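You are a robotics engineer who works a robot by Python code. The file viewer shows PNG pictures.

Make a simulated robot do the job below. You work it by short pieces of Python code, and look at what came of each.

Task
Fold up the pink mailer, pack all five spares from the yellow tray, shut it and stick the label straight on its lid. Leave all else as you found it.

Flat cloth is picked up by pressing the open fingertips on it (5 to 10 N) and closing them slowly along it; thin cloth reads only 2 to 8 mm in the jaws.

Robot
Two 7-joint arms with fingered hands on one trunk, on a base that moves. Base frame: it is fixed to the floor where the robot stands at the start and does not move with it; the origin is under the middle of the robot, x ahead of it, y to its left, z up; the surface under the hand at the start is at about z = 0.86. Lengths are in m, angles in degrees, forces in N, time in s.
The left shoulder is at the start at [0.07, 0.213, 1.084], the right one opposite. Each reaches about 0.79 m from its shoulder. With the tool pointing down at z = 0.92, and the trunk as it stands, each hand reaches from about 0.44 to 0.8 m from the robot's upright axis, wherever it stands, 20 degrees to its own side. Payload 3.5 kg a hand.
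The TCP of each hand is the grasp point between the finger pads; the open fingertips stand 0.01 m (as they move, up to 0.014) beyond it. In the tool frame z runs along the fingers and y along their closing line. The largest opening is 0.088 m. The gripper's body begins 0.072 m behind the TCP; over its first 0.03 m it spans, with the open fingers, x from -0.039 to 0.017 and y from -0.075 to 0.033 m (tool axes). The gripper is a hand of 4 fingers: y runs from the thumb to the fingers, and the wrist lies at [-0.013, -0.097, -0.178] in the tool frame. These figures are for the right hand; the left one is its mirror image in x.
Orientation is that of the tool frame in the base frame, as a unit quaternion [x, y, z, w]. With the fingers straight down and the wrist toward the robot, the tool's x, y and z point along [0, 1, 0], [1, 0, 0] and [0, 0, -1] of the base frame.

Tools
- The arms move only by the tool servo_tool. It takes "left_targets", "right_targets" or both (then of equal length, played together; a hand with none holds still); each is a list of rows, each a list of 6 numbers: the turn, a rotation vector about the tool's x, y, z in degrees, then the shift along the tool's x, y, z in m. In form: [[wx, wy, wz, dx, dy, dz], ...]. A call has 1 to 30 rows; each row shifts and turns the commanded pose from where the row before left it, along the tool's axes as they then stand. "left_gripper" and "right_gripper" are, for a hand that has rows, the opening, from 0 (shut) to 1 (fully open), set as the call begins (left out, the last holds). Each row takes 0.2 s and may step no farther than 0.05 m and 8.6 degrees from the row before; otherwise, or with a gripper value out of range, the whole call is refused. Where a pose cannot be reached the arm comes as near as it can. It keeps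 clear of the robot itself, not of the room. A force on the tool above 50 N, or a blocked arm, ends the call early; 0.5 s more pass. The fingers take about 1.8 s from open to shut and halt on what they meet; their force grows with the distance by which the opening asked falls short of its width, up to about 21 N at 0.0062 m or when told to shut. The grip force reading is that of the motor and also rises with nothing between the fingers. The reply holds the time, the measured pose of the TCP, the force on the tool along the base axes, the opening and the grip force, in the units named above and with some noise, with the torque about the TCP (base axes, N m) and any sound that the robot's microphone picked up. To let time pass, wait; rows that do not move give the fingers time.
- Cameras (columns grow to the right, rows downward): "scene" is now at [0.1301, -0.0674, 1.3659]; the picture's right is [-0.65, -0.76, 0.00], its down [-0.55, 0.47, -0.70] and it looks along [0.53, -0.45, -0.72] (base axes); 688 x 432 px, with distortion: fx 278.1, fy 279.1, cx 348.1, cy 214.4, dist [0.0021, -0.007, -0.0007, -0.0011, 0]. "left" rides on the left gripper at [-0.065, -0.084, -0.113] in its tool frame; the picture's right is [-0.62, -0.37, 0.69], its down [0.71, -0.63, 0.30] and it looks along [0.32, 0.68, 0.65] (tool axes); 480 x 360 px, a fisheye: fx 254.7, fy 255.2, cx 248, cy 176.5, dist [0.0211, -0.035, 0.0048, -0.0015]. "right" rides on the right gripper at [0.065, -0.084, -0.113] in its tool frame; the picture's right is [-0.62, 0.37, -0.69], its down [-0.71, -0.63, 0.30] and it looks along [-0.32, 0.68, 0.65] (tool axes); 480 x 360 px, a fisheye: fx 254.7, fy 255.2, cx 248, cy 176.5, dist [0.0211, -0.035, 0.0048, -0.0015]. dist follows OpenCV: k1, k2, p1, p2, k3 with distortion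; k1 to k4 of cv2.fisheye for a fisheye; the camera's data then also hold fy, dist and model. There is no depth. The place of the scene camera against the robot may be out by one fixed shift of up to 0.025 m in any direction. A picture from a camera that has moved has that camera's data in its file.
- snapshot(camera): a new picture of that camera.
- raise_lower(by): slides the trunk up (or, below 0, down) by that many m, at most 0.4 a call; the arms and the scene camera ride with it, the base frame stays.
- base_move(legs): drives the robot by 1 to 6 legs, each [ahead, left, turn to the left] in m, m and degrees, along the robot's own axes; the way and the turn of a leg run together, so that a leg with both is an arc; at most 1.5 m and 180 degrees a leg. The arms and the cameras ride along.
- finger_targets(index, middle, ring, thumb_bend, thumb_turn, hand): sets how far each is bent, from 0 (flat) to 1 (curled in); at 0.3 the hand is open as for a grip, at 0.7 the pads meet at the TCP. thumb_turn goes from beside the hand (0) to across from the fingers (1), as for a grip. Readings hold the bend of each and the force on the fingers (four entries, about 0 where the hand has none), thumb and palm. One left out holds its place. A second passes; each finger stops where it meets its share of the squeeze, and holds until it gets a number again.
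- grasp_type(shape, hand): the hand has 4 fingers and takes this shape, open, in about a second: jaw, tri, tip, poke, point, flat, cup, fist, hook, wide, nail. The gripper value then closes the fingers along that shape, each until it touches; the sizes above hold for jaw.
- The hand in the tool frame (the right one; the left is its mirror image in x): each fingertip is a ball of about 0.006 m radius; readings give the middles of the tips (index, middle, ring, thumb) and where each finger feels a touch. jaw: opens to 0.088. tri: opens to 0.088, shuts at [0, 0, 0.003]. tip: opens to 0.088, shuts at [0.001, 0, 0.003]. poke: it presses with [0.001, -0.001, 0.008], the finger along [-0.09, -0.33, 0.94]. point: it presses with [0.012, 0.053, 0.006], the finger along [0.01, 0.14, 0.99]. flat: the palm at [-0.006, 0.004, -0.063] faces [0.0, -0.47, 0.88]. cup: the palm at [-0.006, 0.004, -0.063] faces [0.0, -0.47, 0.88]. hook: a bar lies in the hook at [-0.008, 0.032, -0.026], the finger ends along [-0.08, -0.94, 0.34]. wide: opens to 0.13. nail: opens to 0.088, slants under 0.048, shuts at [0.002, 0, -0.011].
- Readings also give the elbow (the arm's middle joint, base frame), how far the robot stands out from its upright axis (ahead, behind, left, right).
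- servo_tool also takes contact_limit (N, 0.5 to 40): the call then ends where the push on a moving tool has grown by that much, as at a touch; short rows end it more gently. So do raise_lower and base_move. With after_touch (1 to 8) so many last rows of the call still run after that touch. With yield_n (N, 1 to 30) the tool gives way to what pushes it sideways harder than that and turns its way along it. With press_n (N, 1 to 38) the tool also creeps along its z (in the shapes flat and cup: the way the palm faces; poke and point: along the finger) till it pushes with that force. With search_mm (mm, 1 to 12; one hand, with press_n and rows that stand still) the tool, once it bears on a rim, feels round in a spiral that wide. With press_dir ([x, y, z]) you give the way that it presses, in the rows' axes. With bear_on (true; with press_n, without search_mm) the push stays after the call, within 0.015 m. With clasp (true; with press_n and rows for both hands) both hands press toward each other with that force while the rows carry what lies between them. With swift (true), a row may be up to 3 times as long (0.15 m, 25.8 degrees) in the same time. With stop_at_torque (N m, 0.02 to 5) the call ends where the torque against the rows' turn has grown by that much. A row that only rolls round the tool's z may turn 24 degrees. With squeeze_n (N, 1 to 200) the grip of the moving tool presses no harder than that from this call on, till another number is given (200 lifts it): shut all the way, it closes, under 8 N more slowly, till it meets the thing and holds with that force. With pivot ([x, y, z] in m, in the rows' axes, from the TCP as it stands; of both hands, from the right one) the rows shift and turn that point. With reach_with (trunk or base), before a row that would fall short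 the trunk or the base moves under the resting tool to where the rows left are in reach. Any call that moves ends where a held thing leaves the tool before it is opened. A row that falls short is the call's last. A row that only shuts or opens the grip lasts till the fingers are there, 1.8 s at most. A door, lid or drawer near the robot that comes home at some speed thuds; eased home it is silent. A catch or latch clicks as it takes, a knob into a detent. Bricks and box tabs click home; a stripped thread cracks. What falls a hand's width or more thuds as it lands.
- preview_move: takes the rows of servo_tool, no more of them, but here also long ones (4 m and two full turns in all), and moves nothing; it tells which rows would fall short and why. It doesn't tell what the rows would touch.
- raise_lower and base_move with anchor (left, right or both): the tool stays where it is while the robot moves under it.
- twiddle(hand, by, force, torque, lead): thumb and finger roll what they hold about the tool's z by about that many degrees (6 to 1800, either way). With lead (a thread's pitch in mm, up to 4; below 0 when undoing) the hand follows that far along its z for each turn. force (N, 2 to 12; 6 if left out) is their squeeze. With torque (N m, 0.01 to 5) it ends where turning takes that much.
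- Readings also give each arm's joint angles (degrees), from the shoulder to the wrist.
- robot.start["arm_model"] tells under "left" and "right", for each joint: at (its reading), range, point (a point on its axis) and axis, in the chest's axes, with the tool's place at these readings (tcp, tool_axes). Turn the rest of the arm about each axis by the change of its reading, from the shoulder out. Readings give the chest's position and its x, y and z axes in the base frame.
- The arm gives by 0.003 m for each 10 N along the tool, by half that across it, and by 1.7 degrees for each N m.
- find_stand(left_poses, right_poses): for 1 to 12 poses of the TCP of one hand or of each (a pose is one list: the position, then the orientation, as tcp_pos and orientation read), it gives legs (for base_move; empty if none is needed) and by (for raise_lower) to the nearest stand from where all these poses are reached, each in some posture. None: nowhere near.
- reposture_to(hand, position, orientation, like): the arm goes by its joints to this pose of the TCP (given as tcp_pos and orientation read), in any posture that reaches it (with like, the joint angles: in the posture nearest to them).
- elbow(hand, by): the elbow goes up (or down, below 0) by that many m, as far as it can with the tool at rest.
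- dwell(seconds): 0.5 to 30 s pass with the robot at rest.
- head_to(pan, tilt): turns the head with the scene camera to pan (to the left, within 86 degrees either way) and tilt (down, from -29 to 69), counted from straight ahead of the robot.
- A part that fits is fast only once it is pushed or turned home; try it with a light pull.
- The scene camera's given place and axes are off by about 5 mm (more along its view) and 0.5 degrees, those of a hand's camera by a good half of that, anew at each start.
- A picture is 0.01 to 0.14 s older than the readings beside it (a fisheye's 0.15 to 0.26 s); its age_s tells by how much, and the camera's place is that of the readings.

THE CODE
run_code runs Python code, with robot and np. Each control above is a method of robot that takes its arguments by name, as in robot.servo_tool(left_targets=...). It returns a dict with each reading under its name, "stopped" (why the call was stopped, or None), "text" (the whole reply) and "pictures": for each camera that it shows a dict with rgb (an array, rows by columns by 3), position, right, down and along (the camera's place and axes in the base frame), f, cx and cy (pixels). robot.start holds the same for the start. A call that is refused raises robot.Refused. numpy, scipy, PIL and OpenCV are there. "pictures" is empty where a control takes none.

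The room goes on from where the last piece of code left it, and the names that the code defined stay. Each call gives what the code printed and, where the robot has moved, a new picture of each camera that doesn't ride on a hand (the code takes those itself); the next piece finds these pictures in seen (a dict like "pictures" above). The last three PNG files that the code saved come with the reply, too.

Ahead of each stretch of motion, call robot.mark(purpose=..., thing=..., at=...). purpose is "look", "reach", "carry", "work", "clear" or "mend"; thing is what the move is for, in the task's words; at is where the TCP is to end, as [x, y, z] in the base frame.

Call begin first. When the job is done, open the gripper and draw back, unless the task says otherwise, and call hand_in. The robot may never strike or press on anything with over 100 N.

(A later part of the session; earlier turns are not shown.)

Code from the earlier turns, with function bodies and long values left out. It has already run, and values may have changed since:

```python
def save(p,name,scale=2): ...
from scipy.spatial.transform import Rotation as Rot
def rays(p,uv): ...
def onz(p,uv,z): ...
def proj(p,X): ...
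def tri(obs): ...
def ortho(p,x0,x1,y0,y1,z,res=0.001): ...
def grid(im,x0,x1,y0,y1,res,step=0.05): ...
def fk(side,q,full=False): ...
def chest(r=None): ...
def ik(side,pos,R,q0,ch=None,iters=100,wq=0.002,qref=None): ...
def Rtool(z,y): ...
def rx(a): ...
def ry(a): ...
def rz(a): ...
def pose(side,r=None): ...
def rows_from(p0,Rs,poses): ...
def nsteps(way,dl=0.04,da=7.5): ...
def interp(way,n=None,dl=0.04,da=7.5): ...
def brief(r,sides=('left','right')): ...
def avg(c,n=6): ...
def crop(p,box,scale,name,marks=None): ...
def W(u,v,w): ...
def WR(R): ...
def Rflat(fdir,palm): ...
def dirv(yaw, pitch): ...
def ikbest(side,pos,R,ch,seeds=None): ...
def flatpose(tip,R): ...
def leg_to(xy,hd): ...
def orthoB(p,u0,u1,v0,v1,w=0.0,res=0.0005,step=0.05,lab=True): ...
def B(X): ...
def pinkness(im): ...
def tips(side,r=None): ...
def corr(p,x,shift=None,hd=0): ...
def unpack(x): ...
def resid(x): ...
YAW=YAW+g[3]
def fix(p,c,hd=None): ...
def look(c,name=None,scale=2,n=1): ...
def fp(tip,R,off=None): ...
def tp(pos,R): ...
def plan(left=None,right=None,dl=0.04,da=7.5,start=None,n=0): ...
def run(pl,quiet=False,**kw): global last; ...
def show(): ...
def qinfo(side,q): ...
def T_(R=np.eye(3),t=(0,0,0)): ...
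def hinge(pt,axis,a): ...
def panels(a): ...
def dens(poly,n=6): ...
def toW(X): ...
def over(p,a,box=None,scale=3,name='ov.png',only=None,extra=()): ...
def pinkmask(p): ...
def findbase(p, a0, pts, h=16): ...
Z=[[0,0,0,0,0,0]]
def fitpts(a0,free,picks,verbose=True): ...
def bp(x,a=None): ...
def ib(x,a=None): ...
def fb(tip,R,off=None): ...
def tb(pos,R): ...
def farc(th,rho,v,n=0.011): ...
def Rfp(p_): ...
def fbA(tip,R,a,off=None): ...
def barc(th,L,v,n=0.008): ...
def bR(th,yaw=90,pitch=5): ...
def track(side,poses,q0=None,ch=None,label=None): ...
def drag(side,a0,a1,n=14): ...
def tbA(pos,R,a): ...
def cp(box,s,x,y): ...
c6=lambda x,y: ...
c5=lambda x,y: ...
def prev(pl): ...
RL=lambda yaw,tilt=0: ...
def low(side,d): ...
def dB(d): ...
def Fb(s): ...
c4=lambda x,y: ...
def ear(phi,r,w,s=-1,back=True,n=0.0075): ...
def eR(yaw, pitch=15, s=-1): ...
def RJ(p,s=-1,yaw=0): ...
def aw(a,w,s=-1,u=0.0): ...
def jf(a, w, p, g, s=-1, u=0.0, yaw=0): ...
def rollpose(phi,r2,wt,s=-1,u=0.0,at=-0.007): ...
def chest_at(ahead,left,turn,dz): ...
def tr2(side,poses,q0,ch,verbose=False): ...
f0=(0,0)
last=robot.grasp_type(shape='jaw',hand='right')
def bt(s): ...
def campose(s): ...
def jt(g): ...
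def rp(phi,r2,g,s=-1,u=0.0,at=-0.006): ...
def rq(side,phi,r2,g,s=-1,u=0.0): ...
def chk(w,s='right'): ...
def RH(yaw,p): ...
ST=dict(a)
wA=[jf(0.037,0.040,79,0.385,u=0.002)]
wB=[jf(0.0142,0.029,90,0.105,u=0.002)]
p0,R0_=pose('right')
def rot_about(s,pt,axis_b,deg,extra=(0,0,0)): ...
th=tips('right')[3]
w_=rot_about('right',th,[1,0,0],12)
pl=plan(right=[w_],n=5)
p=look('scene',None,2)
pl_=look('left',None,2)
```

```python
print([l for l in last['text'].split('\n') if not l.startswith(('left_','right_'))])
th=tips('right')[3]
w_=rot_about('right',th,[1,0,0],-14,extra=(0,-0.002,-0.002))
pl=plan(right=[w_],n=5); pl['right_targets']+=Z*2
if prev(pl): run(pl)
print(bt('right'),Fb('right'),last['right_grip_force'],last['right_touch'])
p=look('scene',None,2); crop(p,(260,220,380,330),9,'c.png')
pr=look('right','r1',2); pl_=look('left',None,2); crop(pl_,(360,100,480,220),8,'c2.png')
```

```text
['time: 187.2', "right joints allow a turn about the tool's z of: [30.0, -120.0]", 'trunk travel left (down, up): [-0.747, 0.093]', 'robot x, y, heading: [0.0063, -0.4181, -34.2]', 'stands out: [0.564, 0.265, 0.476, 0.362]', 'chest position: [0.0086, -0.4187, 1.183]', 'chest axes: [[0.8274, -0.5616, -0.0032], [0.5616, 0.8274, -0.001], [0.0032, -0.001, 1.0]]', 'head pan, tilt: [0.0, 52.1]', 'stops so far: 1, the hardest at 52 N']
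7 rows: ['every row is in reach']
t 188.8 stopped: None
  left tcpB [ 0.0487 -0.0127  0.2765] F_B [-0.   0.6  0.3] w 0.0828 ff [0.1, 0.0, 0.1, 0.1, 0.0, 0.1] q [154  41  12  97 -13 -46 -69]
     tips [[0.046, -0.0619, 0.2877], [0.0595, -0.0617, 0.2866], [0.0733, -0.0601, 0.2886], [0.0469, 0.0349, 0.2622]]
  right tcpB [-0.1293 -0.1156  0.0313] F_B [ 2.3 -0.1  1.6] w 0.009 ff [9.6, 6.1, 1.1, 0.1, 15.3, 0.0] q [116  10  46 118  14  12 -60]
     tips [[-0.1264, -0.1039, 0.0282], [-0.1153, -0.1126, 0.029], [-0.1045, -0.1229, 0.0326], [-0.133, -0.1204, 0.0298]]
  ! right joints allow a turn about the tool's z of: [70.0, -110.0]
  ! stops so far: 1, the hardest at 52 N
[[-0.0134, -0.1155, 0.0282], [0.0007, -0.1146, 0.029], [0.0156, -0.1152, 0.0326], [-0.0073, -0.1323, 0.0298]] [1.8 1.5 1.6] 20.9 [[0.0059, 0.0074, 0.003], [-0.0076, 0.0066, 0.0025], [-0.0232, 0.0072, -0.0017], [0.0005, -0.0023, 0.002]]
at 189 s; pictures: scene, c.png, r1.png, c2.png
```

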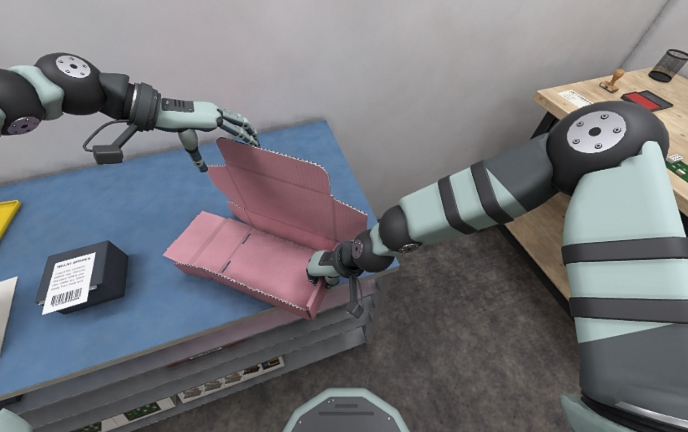

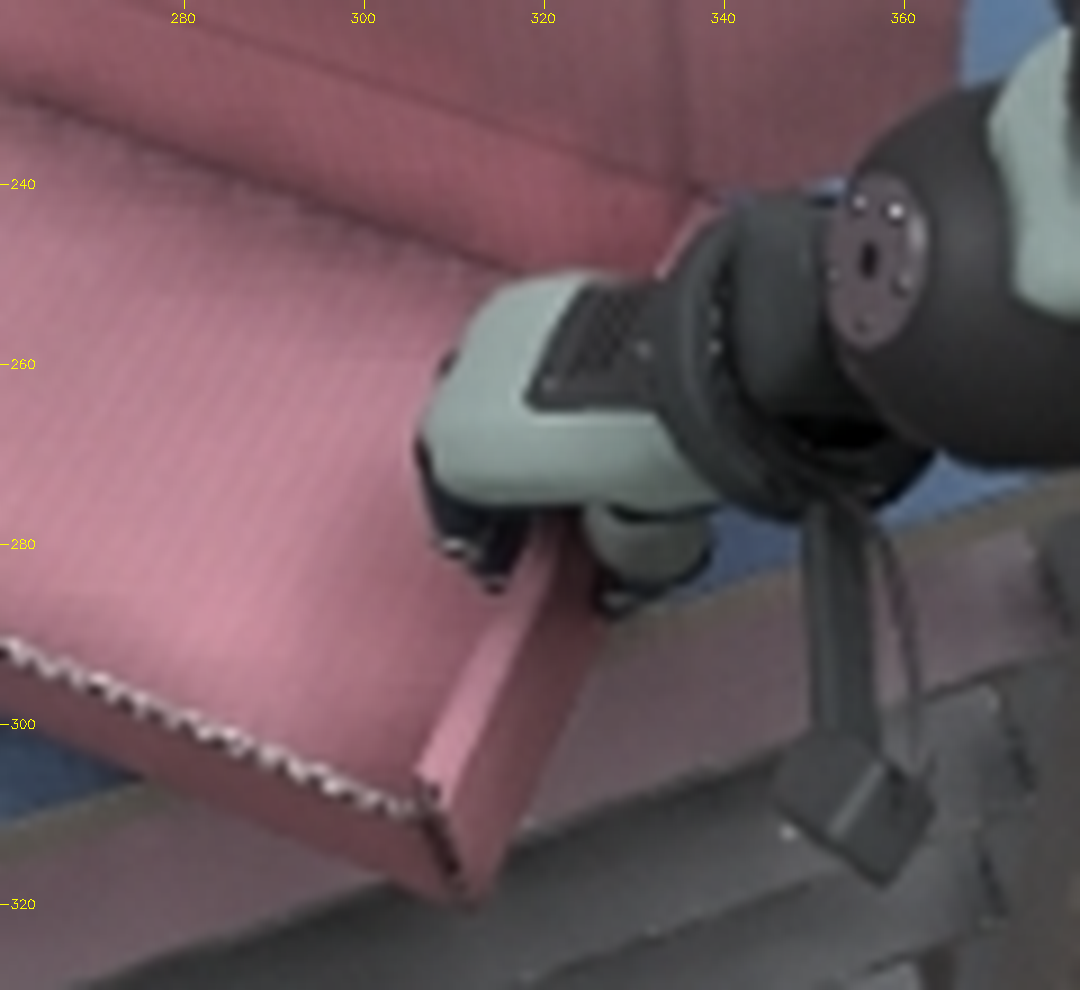

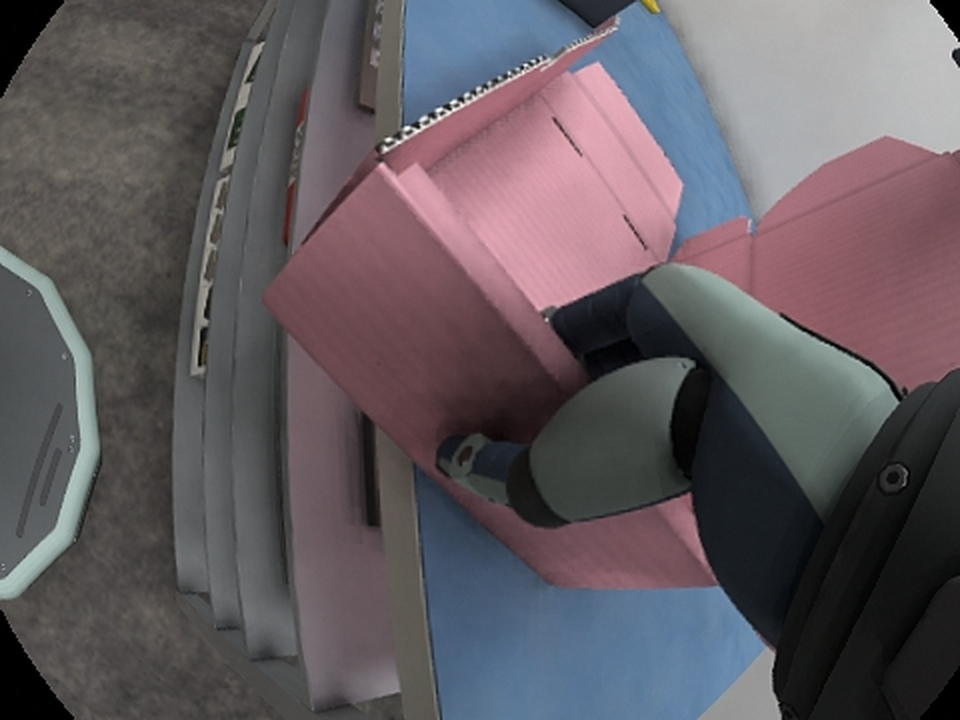

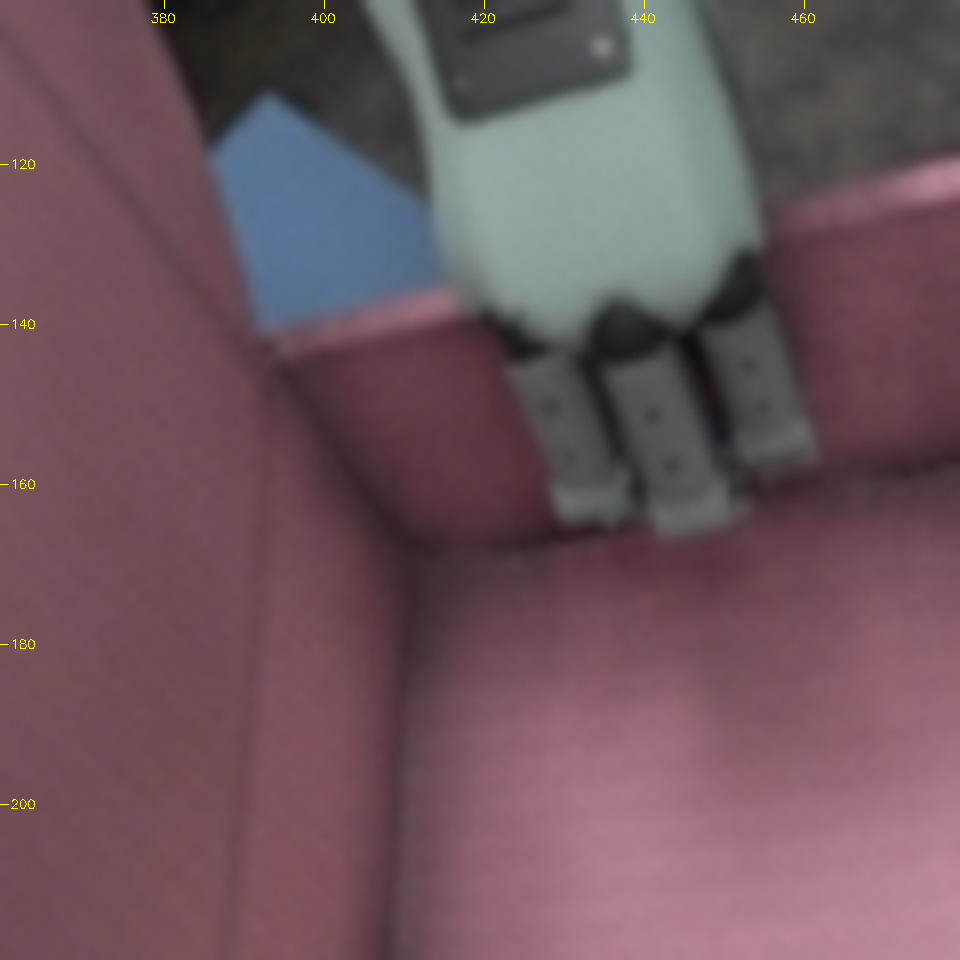

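```python
p0,R0_=pose('right')
w_=(p0+dB([0.008,0.001,-0.013]),WR(rz(ST['yaw'])@RJ(88)))
pl=plan(right=[w_],n=4)
robot.mark(purpose='work',thing='top of the right inner wall of the pink mailer',at=w_[0].round(3).tolist())
if prev(pl): run(pl,right_gripper=0.0,squeeze_n=5,contact_limit=12)
print(bt('right'),Fb('right'),last['right_grip_force'],last['right_touch'])
p=look('scene',None,2); crop(p,(260,220,380,330),9,'c.png')
pr=look('right','r1',2); pl_=look('left',None,2); crop(pl_,(360,100,480,220),8,'c2.png')
```

```text
4 rows: ['every row is in reach']
t 190.1 stopped: None
  left tcpB [ 0.0483 -0.0125  0.2782] F_B [ 0.6 -0.4  0.1] w 0.0828 ff [0.0, 0.0, 0.1, 0.1, 0.1, 0.1] q [154  41  12  97 -13 -46 -69]
     tips [[0.0455, -0.0617, 0.2894], [0.059, -0.0615, 0.2883], [0.0727, -0.0599, 0.2903], [0.0465, 0.0351, 0.2639]]
  right tcpB [-0.1241 -0.1191  0.0193] F_B [-3.1  1.1  4.2] w 0.0092 ff [1.8, 1.7, 0.4, 0.0, 4.6, 0.0] q [112  12  44 117   9  15 -66]
     tips [[-0.12, -0.1073, 0.0175], [-0.1103, -0.1166, 0.0173], [-0.0985, -0.1267, 0.0211], [-0.1307, -0.1236, 0.0168]]
  ! right joints allow a turn about the tool's z of: [90.0, -110.0]
  ! heard: click, click
  ! stops so far: 1, the hardest at 52 N
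[[-0.0063, -0.1138, 0.0175], [0.0071, -0.1143, 0.0173], [0.0226, -0.1139, 0.0211], [-0.0034, -0.1331, 0.0168]] [-3.1 -1.3  4.2] 5.0 [[0.0047, 0.0057, 0.0032], [-0.0087, 0.0066, 0.0015], [-0.0237, 0.0058, -0.0008], [0.0018, -0.0026, 0.0024]]
at 190 s; pictures: scene, c.png, r1.png, c2.png
```

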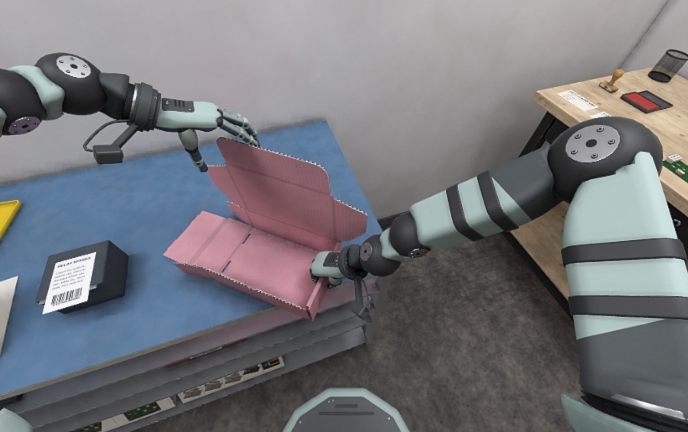

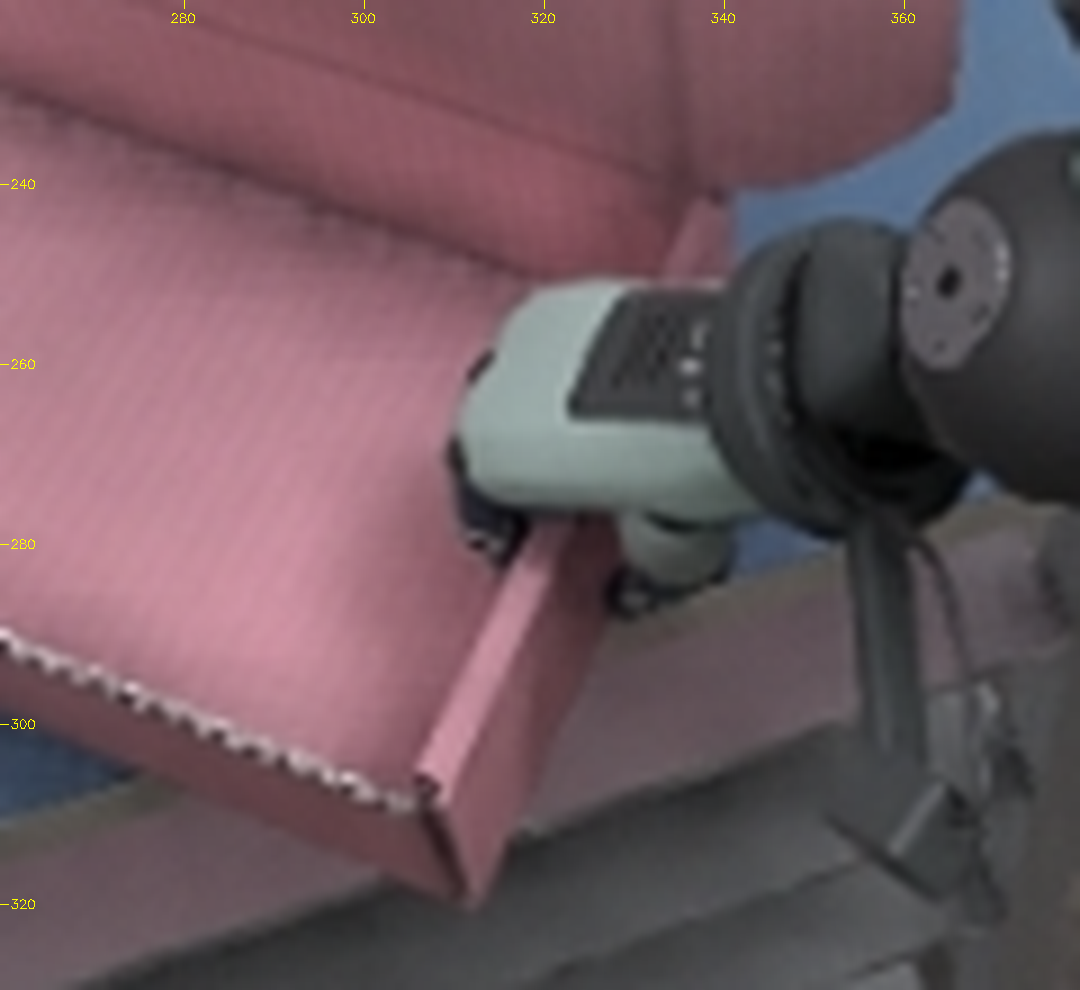

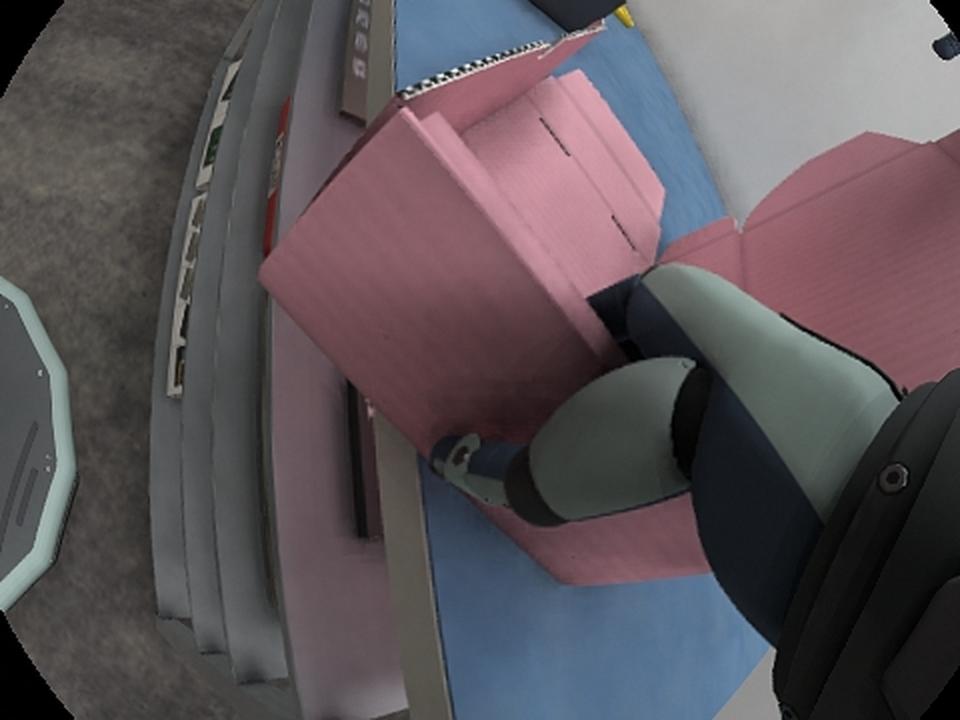

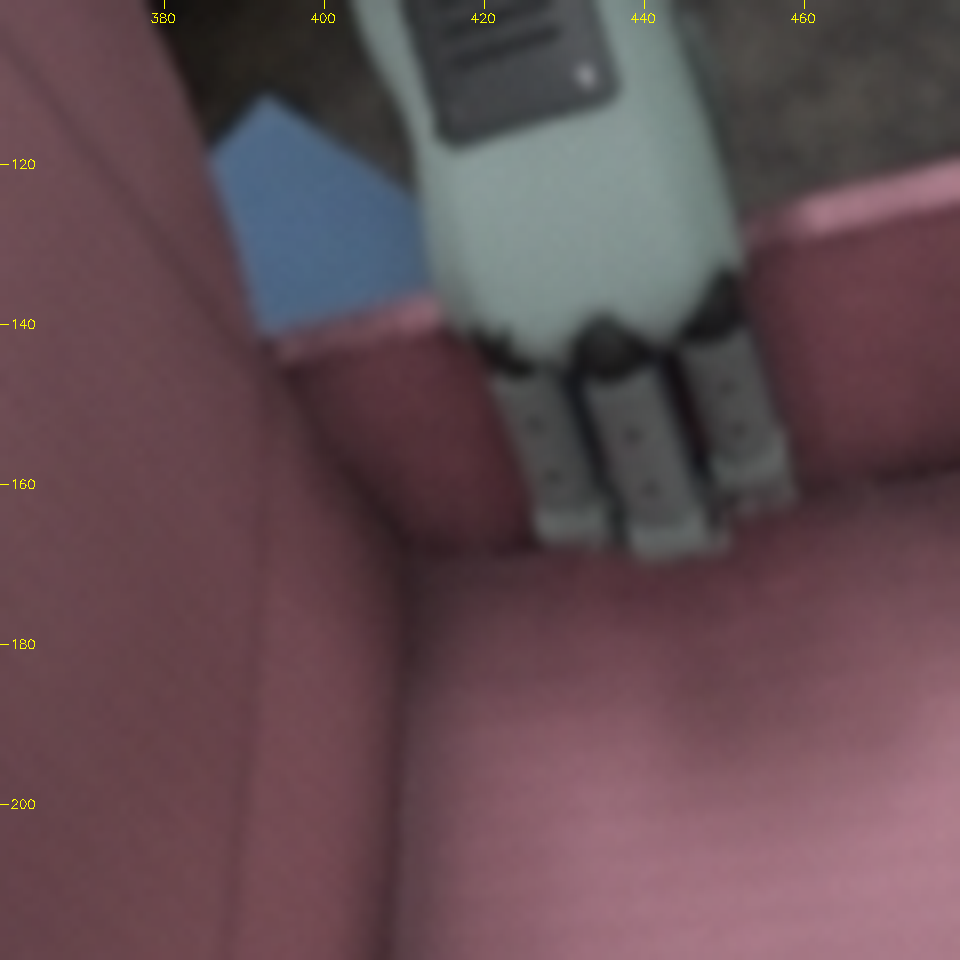

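```python
def turnbox(s,ctr0,ctr1,deg,dw=0.0,n=4,dw0=None):
    p0,R0_=pose(s); c0=W(ctr0[0],ctr0[1],0); c1=W(ctr1[0],ctr1[1],0); out=[]
    for k in np.linspace(0,1,n+1)[1:]:
        Q=rz(deg*k); d=dw if dw0 is None else dw0+(dw-dw0)*k
        out.append((c0+(c1-c0)*k+Q@(p0-c0)+[0,0,d],Q@R0_))
    return out
p0,R0_=pose('right'); pL,RLc=pose('left')
wr=[(p0+[0,0,0.004],R0_)]+turnbox('right',(ST['u'],ST['v']),(-0.043,-0.03),40,dw=0.005,n=5)
pl=plan(right=wr,dl=0.012,da=4); n=len(pl['right_targets'])
ll=plan(left=[(pL+dB([0.005,0,0.06]),RLc)],n=3)['left_targets']
pl['right_targets']=Z+pl['right_targets']; pl['left_targets']=ll+Z*(n+1-len(ll))
robot.mark(purpose='carry',thing='pink mailer',at=wr[-1][0].round(3).tolist())
if prev(pl): run(pl,right_gripper=0.0,squeeze_n=200)
p=look('scene',None,2); crop(p,(100,80,440,360),3,'c.png')
pr=look('right','r1',2)
```

```text
12 rows: ['every row is in reach']
t 193.8 stopped: None
  left tcpB [ 0.0511 -0.0147  0.3378] F_B [-0.3 -0.2  0.1] w 0.0828 ff [0.0, 0.1, 0.0, 0.0, 0.0, 0.0] q [157  39  16  91 -12 -53 -63]
     tips [[0.0484, -0.0639, 0.349], [0.0618, -0.0637, 0.3479], [0.0756, -0.0621, 0.3499], [0.0492, 0.0329, 0.3235]]
  right tcpB [-0.0462 -0.1569  0.0195] F_B [ 0.6 -0.8 -0.3] w 0.0089 ff [11.3, 5.9, 1.1, 0.0, 18.5, 0.1] q [107   5  37  79  -2 -39 -98]
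     tips [[-0.0525, -0.1461, 0.0172], [-0.037, -0.1477, 0.0183], [-0.0227, -0.1494, 0.0212], [-0.0471, -0.1634, 0.0178]]
  ! left joints allow a turn about the tool's z of: [40.0, -170.0]
  ! right joints allow a turn about the tool's z of: [150.0, -80.0]
  ! stops so far: 1, the hardest at 52 N
at 194 s; pictures: scene, c.png, r1.png
```

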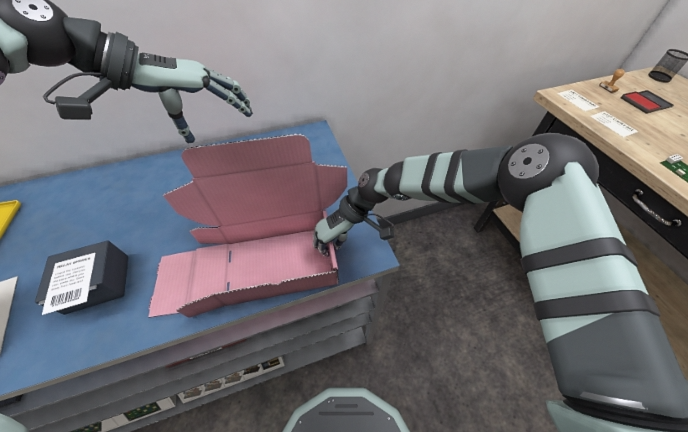

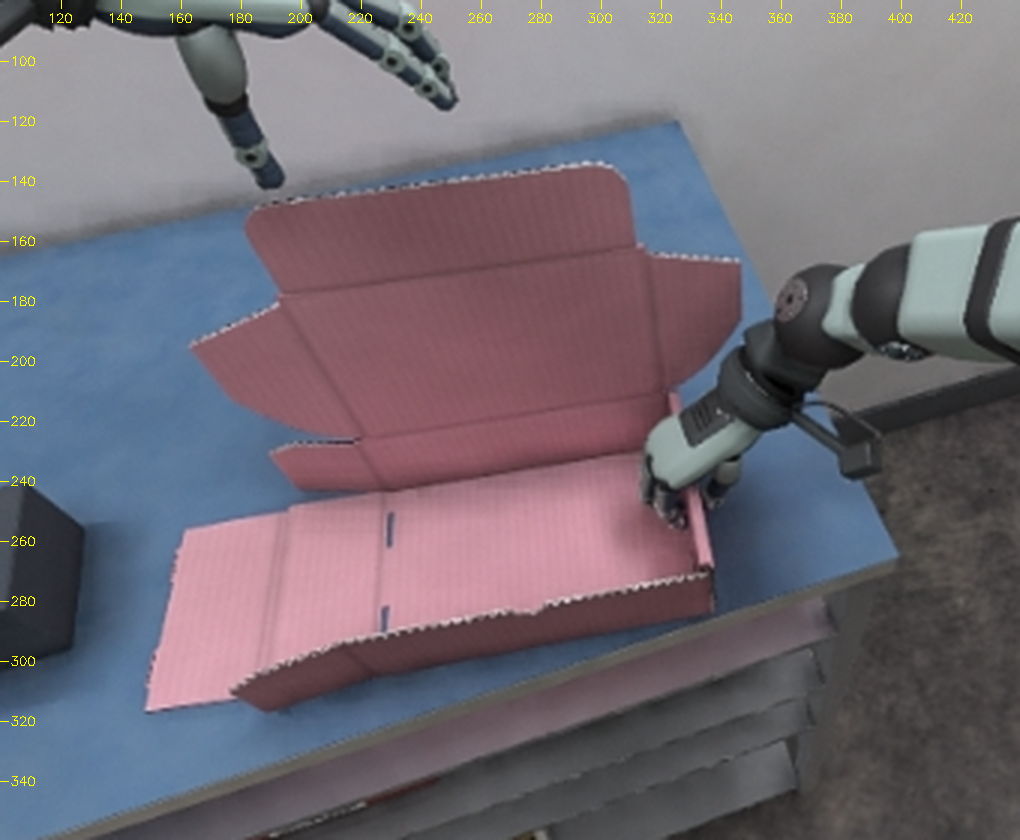

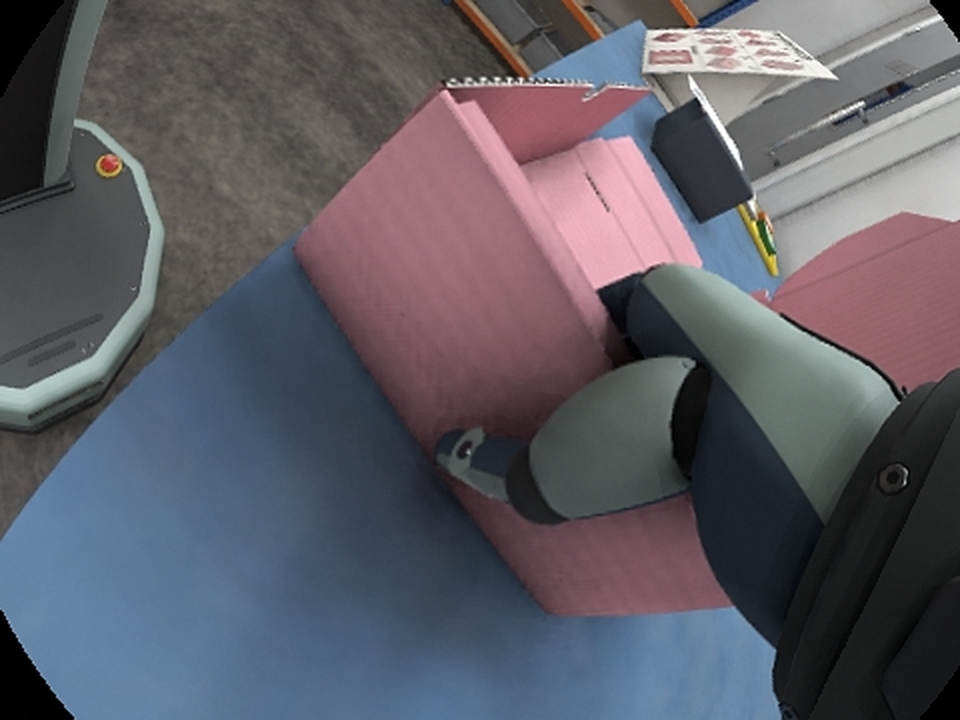

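```python
robot.mark(purpose='carry',thing='pink mailer',at=pose('right')[0].round(3).tolist())
last=robot.base_move(legs=[[-0.01,0.06,35]],anchor='right'); show()
print([l for l in last['text'].split('\n') if 'heading' in l or 'chest' in l], B(chest()[0]))
p=look('scene','s2',2,n=3)
pl_=look('left','l2',2)
```

```text
t 199.3 stopped: None
  left tcpB [-0.0592  0.3578  0.3377] F_B [ 0.5 -0.2 -0.6] w 0.0828 ff [0.0, 0.0, 0.1, 0.0, 0.1, 0.0] q [157  39  16  91 -12 -53 -63]
     tips [[-0.0334, 0.3158, 0.3488], [-0.0225, 0.3237, 0.3477], [-0.012, 0.3328, 0.3497], [-0.0879, 0.3958, 0.3235]]
  right tcpB [-0.0477 -0.1602  0.0202] F_B [-0.9 -0.1  0.2] w 0.008 ff [9.7, 4.6, 2.4, 0.1, 16.9, 0.1] q [ 138   57    0  109    4  -30 -115]
     tips [[-0.0531, -0.1497, 0.0172], [-0.0385, -0.151, 0.019], [-0.0241, -0.1528, 0.0218], [-0.0485, -0.1664, 0.0177]]
  ! stops so far: 1, the hardest at 52 N
['robot x, y, heading: [0.0147, -0.3589, 0.7]', 'chest position: [0.0167, -0.3596, 1.1825]', 'chest axes: [[0.9999, 0.0097, -0.0026], [-0.0097, 1.0, 0.0003], [0.0026, -0.0002, 1.0]]'] [-0.5087  0.0364  0.3197]
at 199 s; pictures: scene, s2.png, l2.png
```

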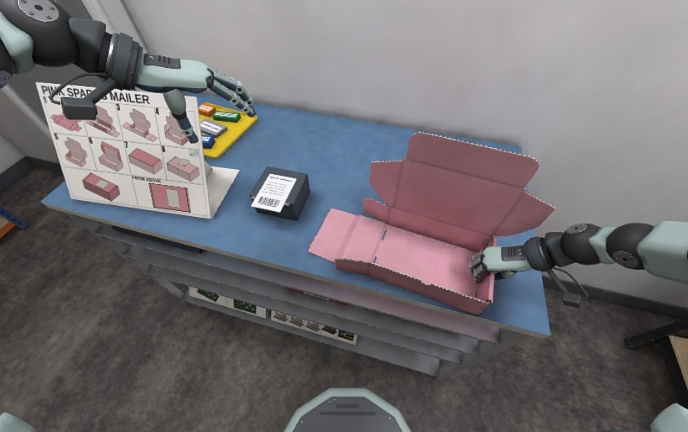

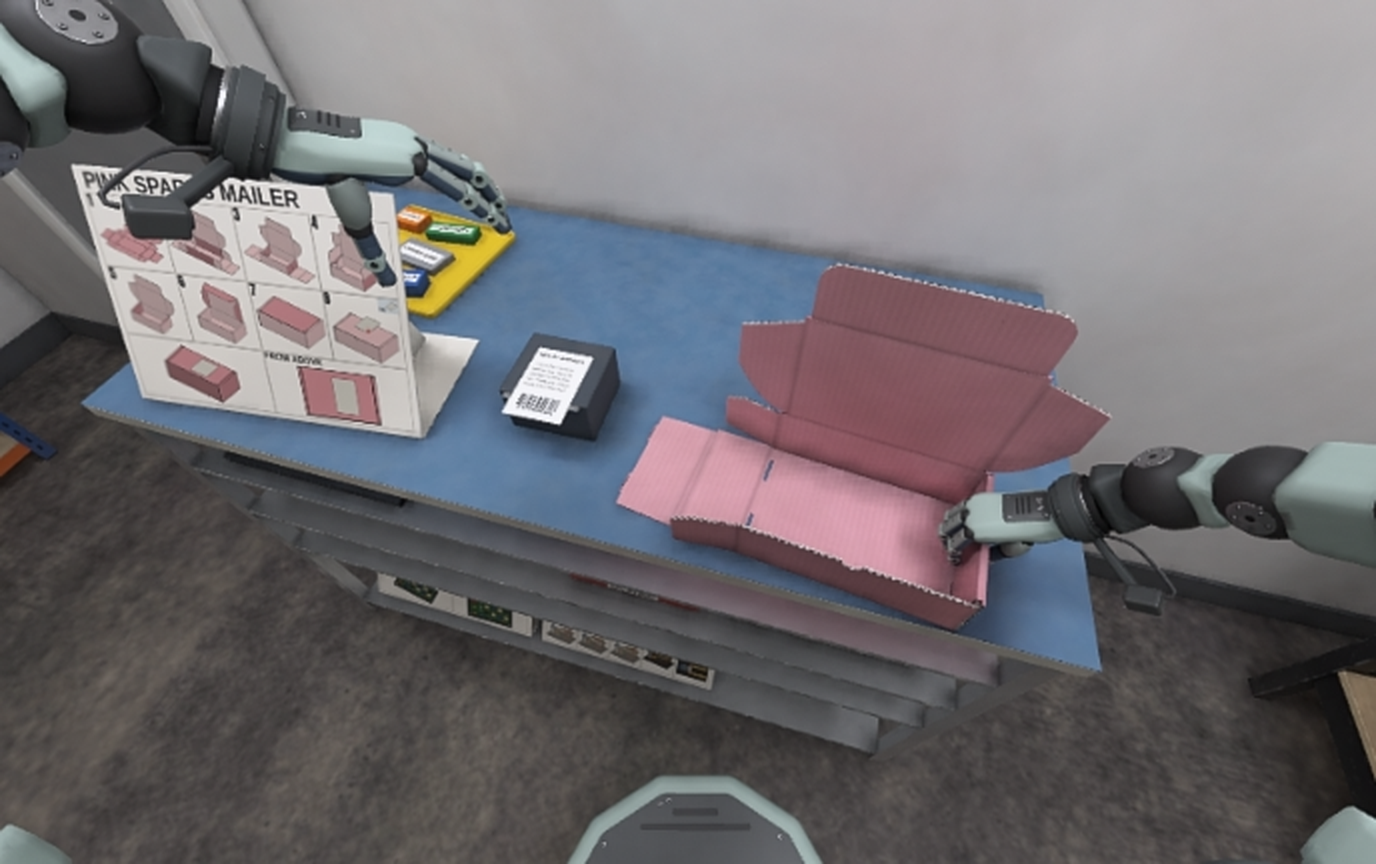

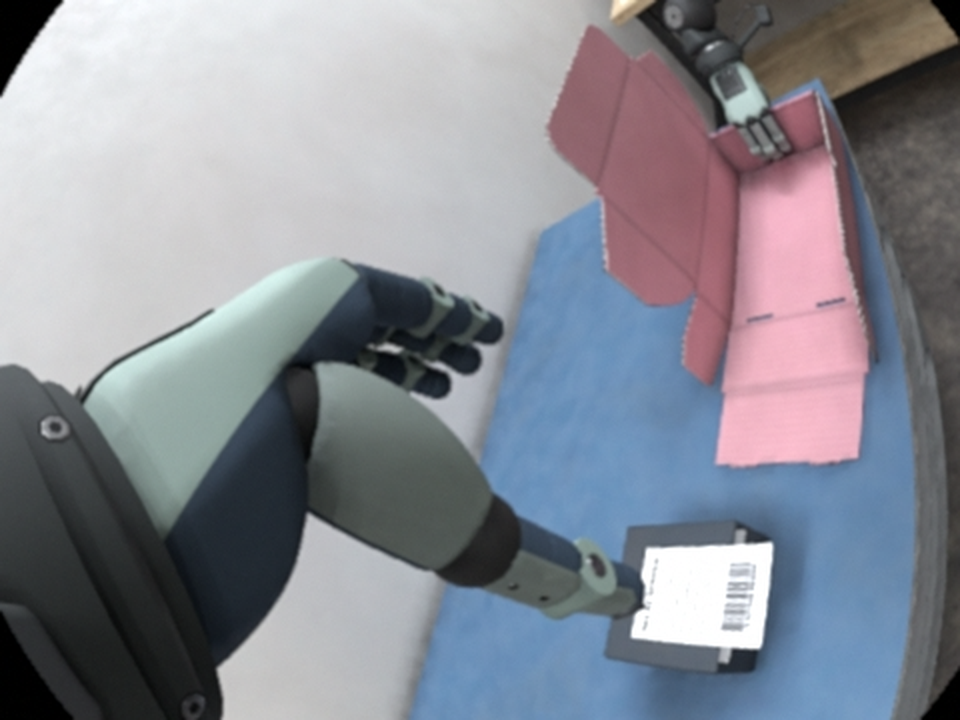

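```python
a=dict(ST,u=-0.03,v=-0.03,yaw=-10,sideR=90,inR=180,efR=90,ebR=90,front=88,back=88,lid=2)
picks=[(p,'inL',1,cp(f0,2,617,500)),(p,'inL',2,cp(f0,2,665,417)),(p,'base',0,cp(f0,2,960,628)),(p,'wingL',5,cp(f0,2,741,324)),(p,'wingR',5,cp(f0,2,1112,417)),(p,'front',1,cp(f0,2,980,605)),(p,'efL',1,cp(f0,2,673,539)),
 (pl_,'inL',1,cp(f0,2,858,459)),(pl_,'inL',2,cp(f0,2,716,464)),(pl_,'ebL',1,cp(f0,2,712,385)),(pl_,'back',2,cp(f0,2,696,293)),(pl_,'lid',1,cp(f0,2,635,62))]
a=fitpts(a,['u','v','yaw','front','back','lid','efL','ebL'],picks)
over(p,a,(290,110,580,330),4,'ov.png'); over(pl_,a,(250,0,480,260),4,'ov2.png')
print(ib(B(pose('right')[0]),a), np.degrees(np.arctan2(*((rz(YAW).T@pose('right')[1])[:2,1][::-1])))-90)
```

```text
{'u': -0.0266, 'v': -0.0382, 'yaw': -6.7418, 'front': 85.5643, 'efL': -11.4502, 'efR': 90, 'back': 89.9795, 'ebL': -10.898, 'lid': 1.5782, 'ebR': 90, 'wingR': -0.9216, 'sideR': 90, 'inR': 180} res [-0.2, 1.5, -0.8, -0.3, -2.4, -0.7, 0.2, -0.5, 0.7, 0.5, 0.1, 0.0, 0.3, 0.1, -0.3, -0.3, 0.2, 0.2, -0.1, 1.6, -0.2, -1.0, -0.8, -2.9]
[-0.0066 -0.1237  0.0202] -1.8979807456122302
at 199 s; pictures: ov.png, ov2.png
```

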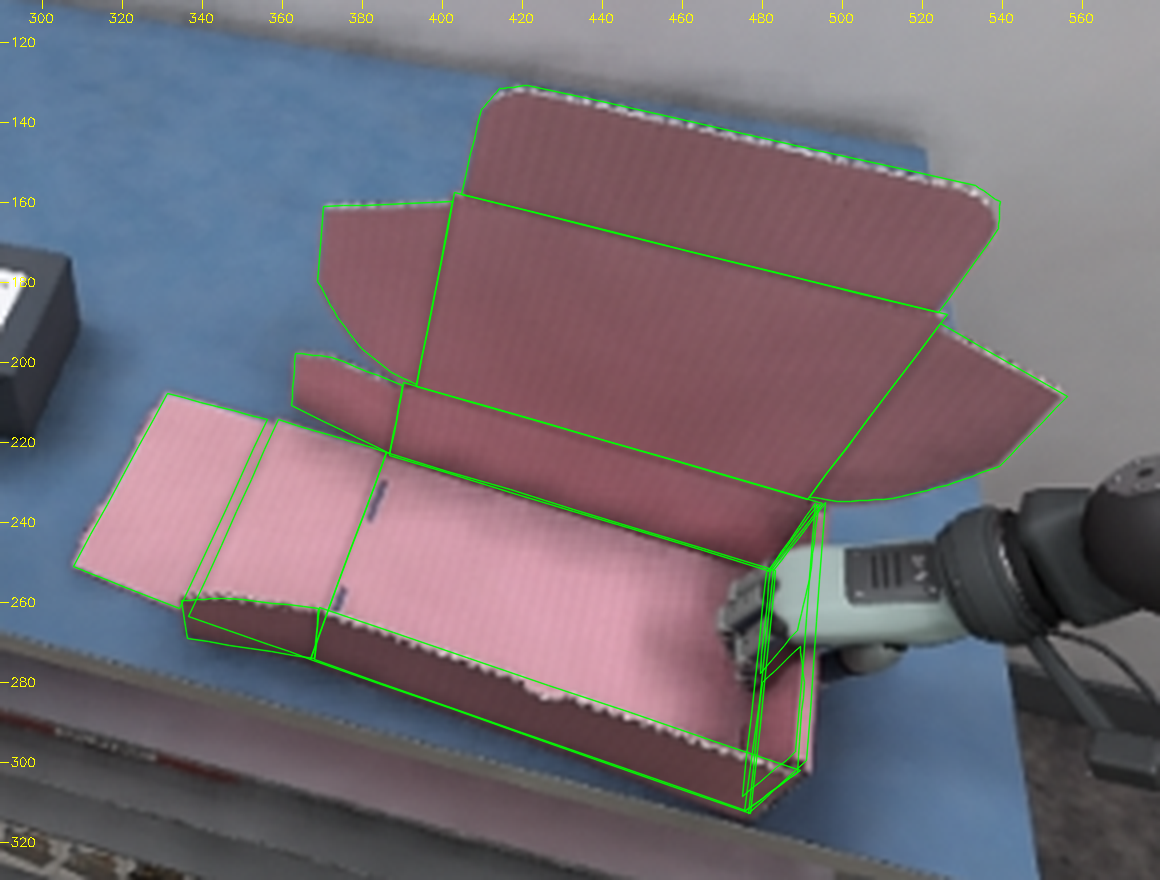

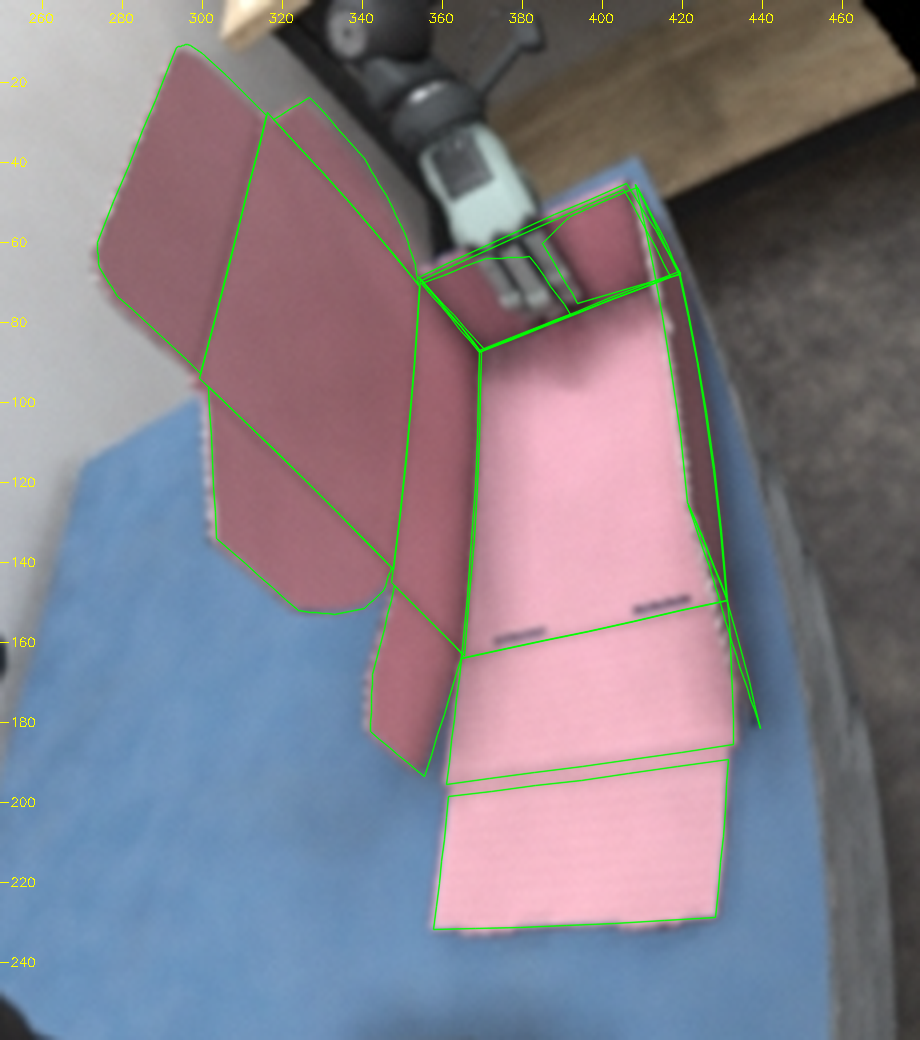

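```python
ST=dict(a)
TG=dict(ST,u=-0.046,v=-0.032,yaw=35)
def tbA_(pos,R,A): return tp(bp(pos,A),rz(A['yaw'])@R)
wr=turnbox('right',(ST['u'],ST['v']),(TG['u'],TG['v']),TG['yaw']-ST['yaw'],dw=0.002,n=6)
wl=[tbA_([0.14,0.29,0.2],RJ(58,1,8),TG),tbA_([0.115,0.25,0.075],RJ(42,1),TG)]
print(B(wl[0][0]),B(wl[1][0]))
track('left',wl)
pl=plan(left=wl,right=wr,dl=0.02,da=4)
robot.mark(purpose='carry',thing='pink mailer',at=wr[-1][0].round(3).tolist())
ok=prev(pl)
```

```text
[-0.0977  0.2859  0.2   ] [-0.0952  0.2387  0.075 ]
0 err 0 mm 0 deg q [148  53   8 123 -21 -14 -83] elbow [-0.44  0.52  0.46] wrist [-0.21  0.42  0.3 ]
1 err 0 mm 0 deg q [  99   47   22  107  -53  -18 -100] elbow [-0.34  0.52  0.33] wrist [-0.2   0.41  0.12]
15 rows: ['every row is in reach']
at 199 s; pictures: scene
```

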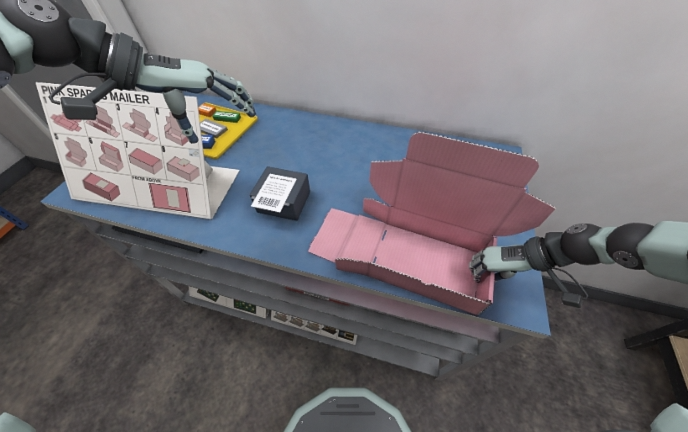

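```python
run(pl,left_gripper=0.0)
p=look('scene',None,2,n=2); crop(p,(230,110,580,360),3,'c.png')
pl_=look('left','l2',2); pr=look('right','r2',2)
print(last['left_fingertips'])
```

```text
t 203.5 stopped: None
  left tcpB [-0.0956  0.2411  0.0747] F_B [ 0.3  0.2 -0.2] w 0.0 ff [0.0, 0.0, 0.1, 0.0, 0.0, 0.0] q [ 100   48   23  107  -52  -18 -101]
     tips [[-0.0985, 0.2369, 0.0731], [-0.0852, 0.2439, 0.073], [-0.076, 0.2523, 0.0771], [-0.0939, 0.2413, 0.0762]]
  right tcpB [ 0.0193 -0.138   0.0228] F_B [ 0.4 -0.4  0.2] w 0.0082 ff [9.7, 5.2, 2.4, 0.0, 17.5, 0.1] q [ 114   34   10   75   -6  -67 -132]
     tips [[0.0078, -0.1337, 0.0197], [0.0201, -0.1258, 0.0222], [0.0319, -0.1176, 0.0228], [0.0228, -0.1432, 0.0203]]
  ! left joints allow a turn about the tool's z of: [120.0, -80.0]
  ! right joints allow a turn about the tool's z of: [330.0, -100.0]
  ! stops so far: 1, the hardest at 52 N
[[-0.0048, 0.0, 0.0024], [0.0101, 0.0011, 0.0039], [0.0225, 0.0031, -0.0001], [0.0015, 0.0016, -0.0004]]
at 204 s; pictures: scene, c.png, l2.png, r2.png
```

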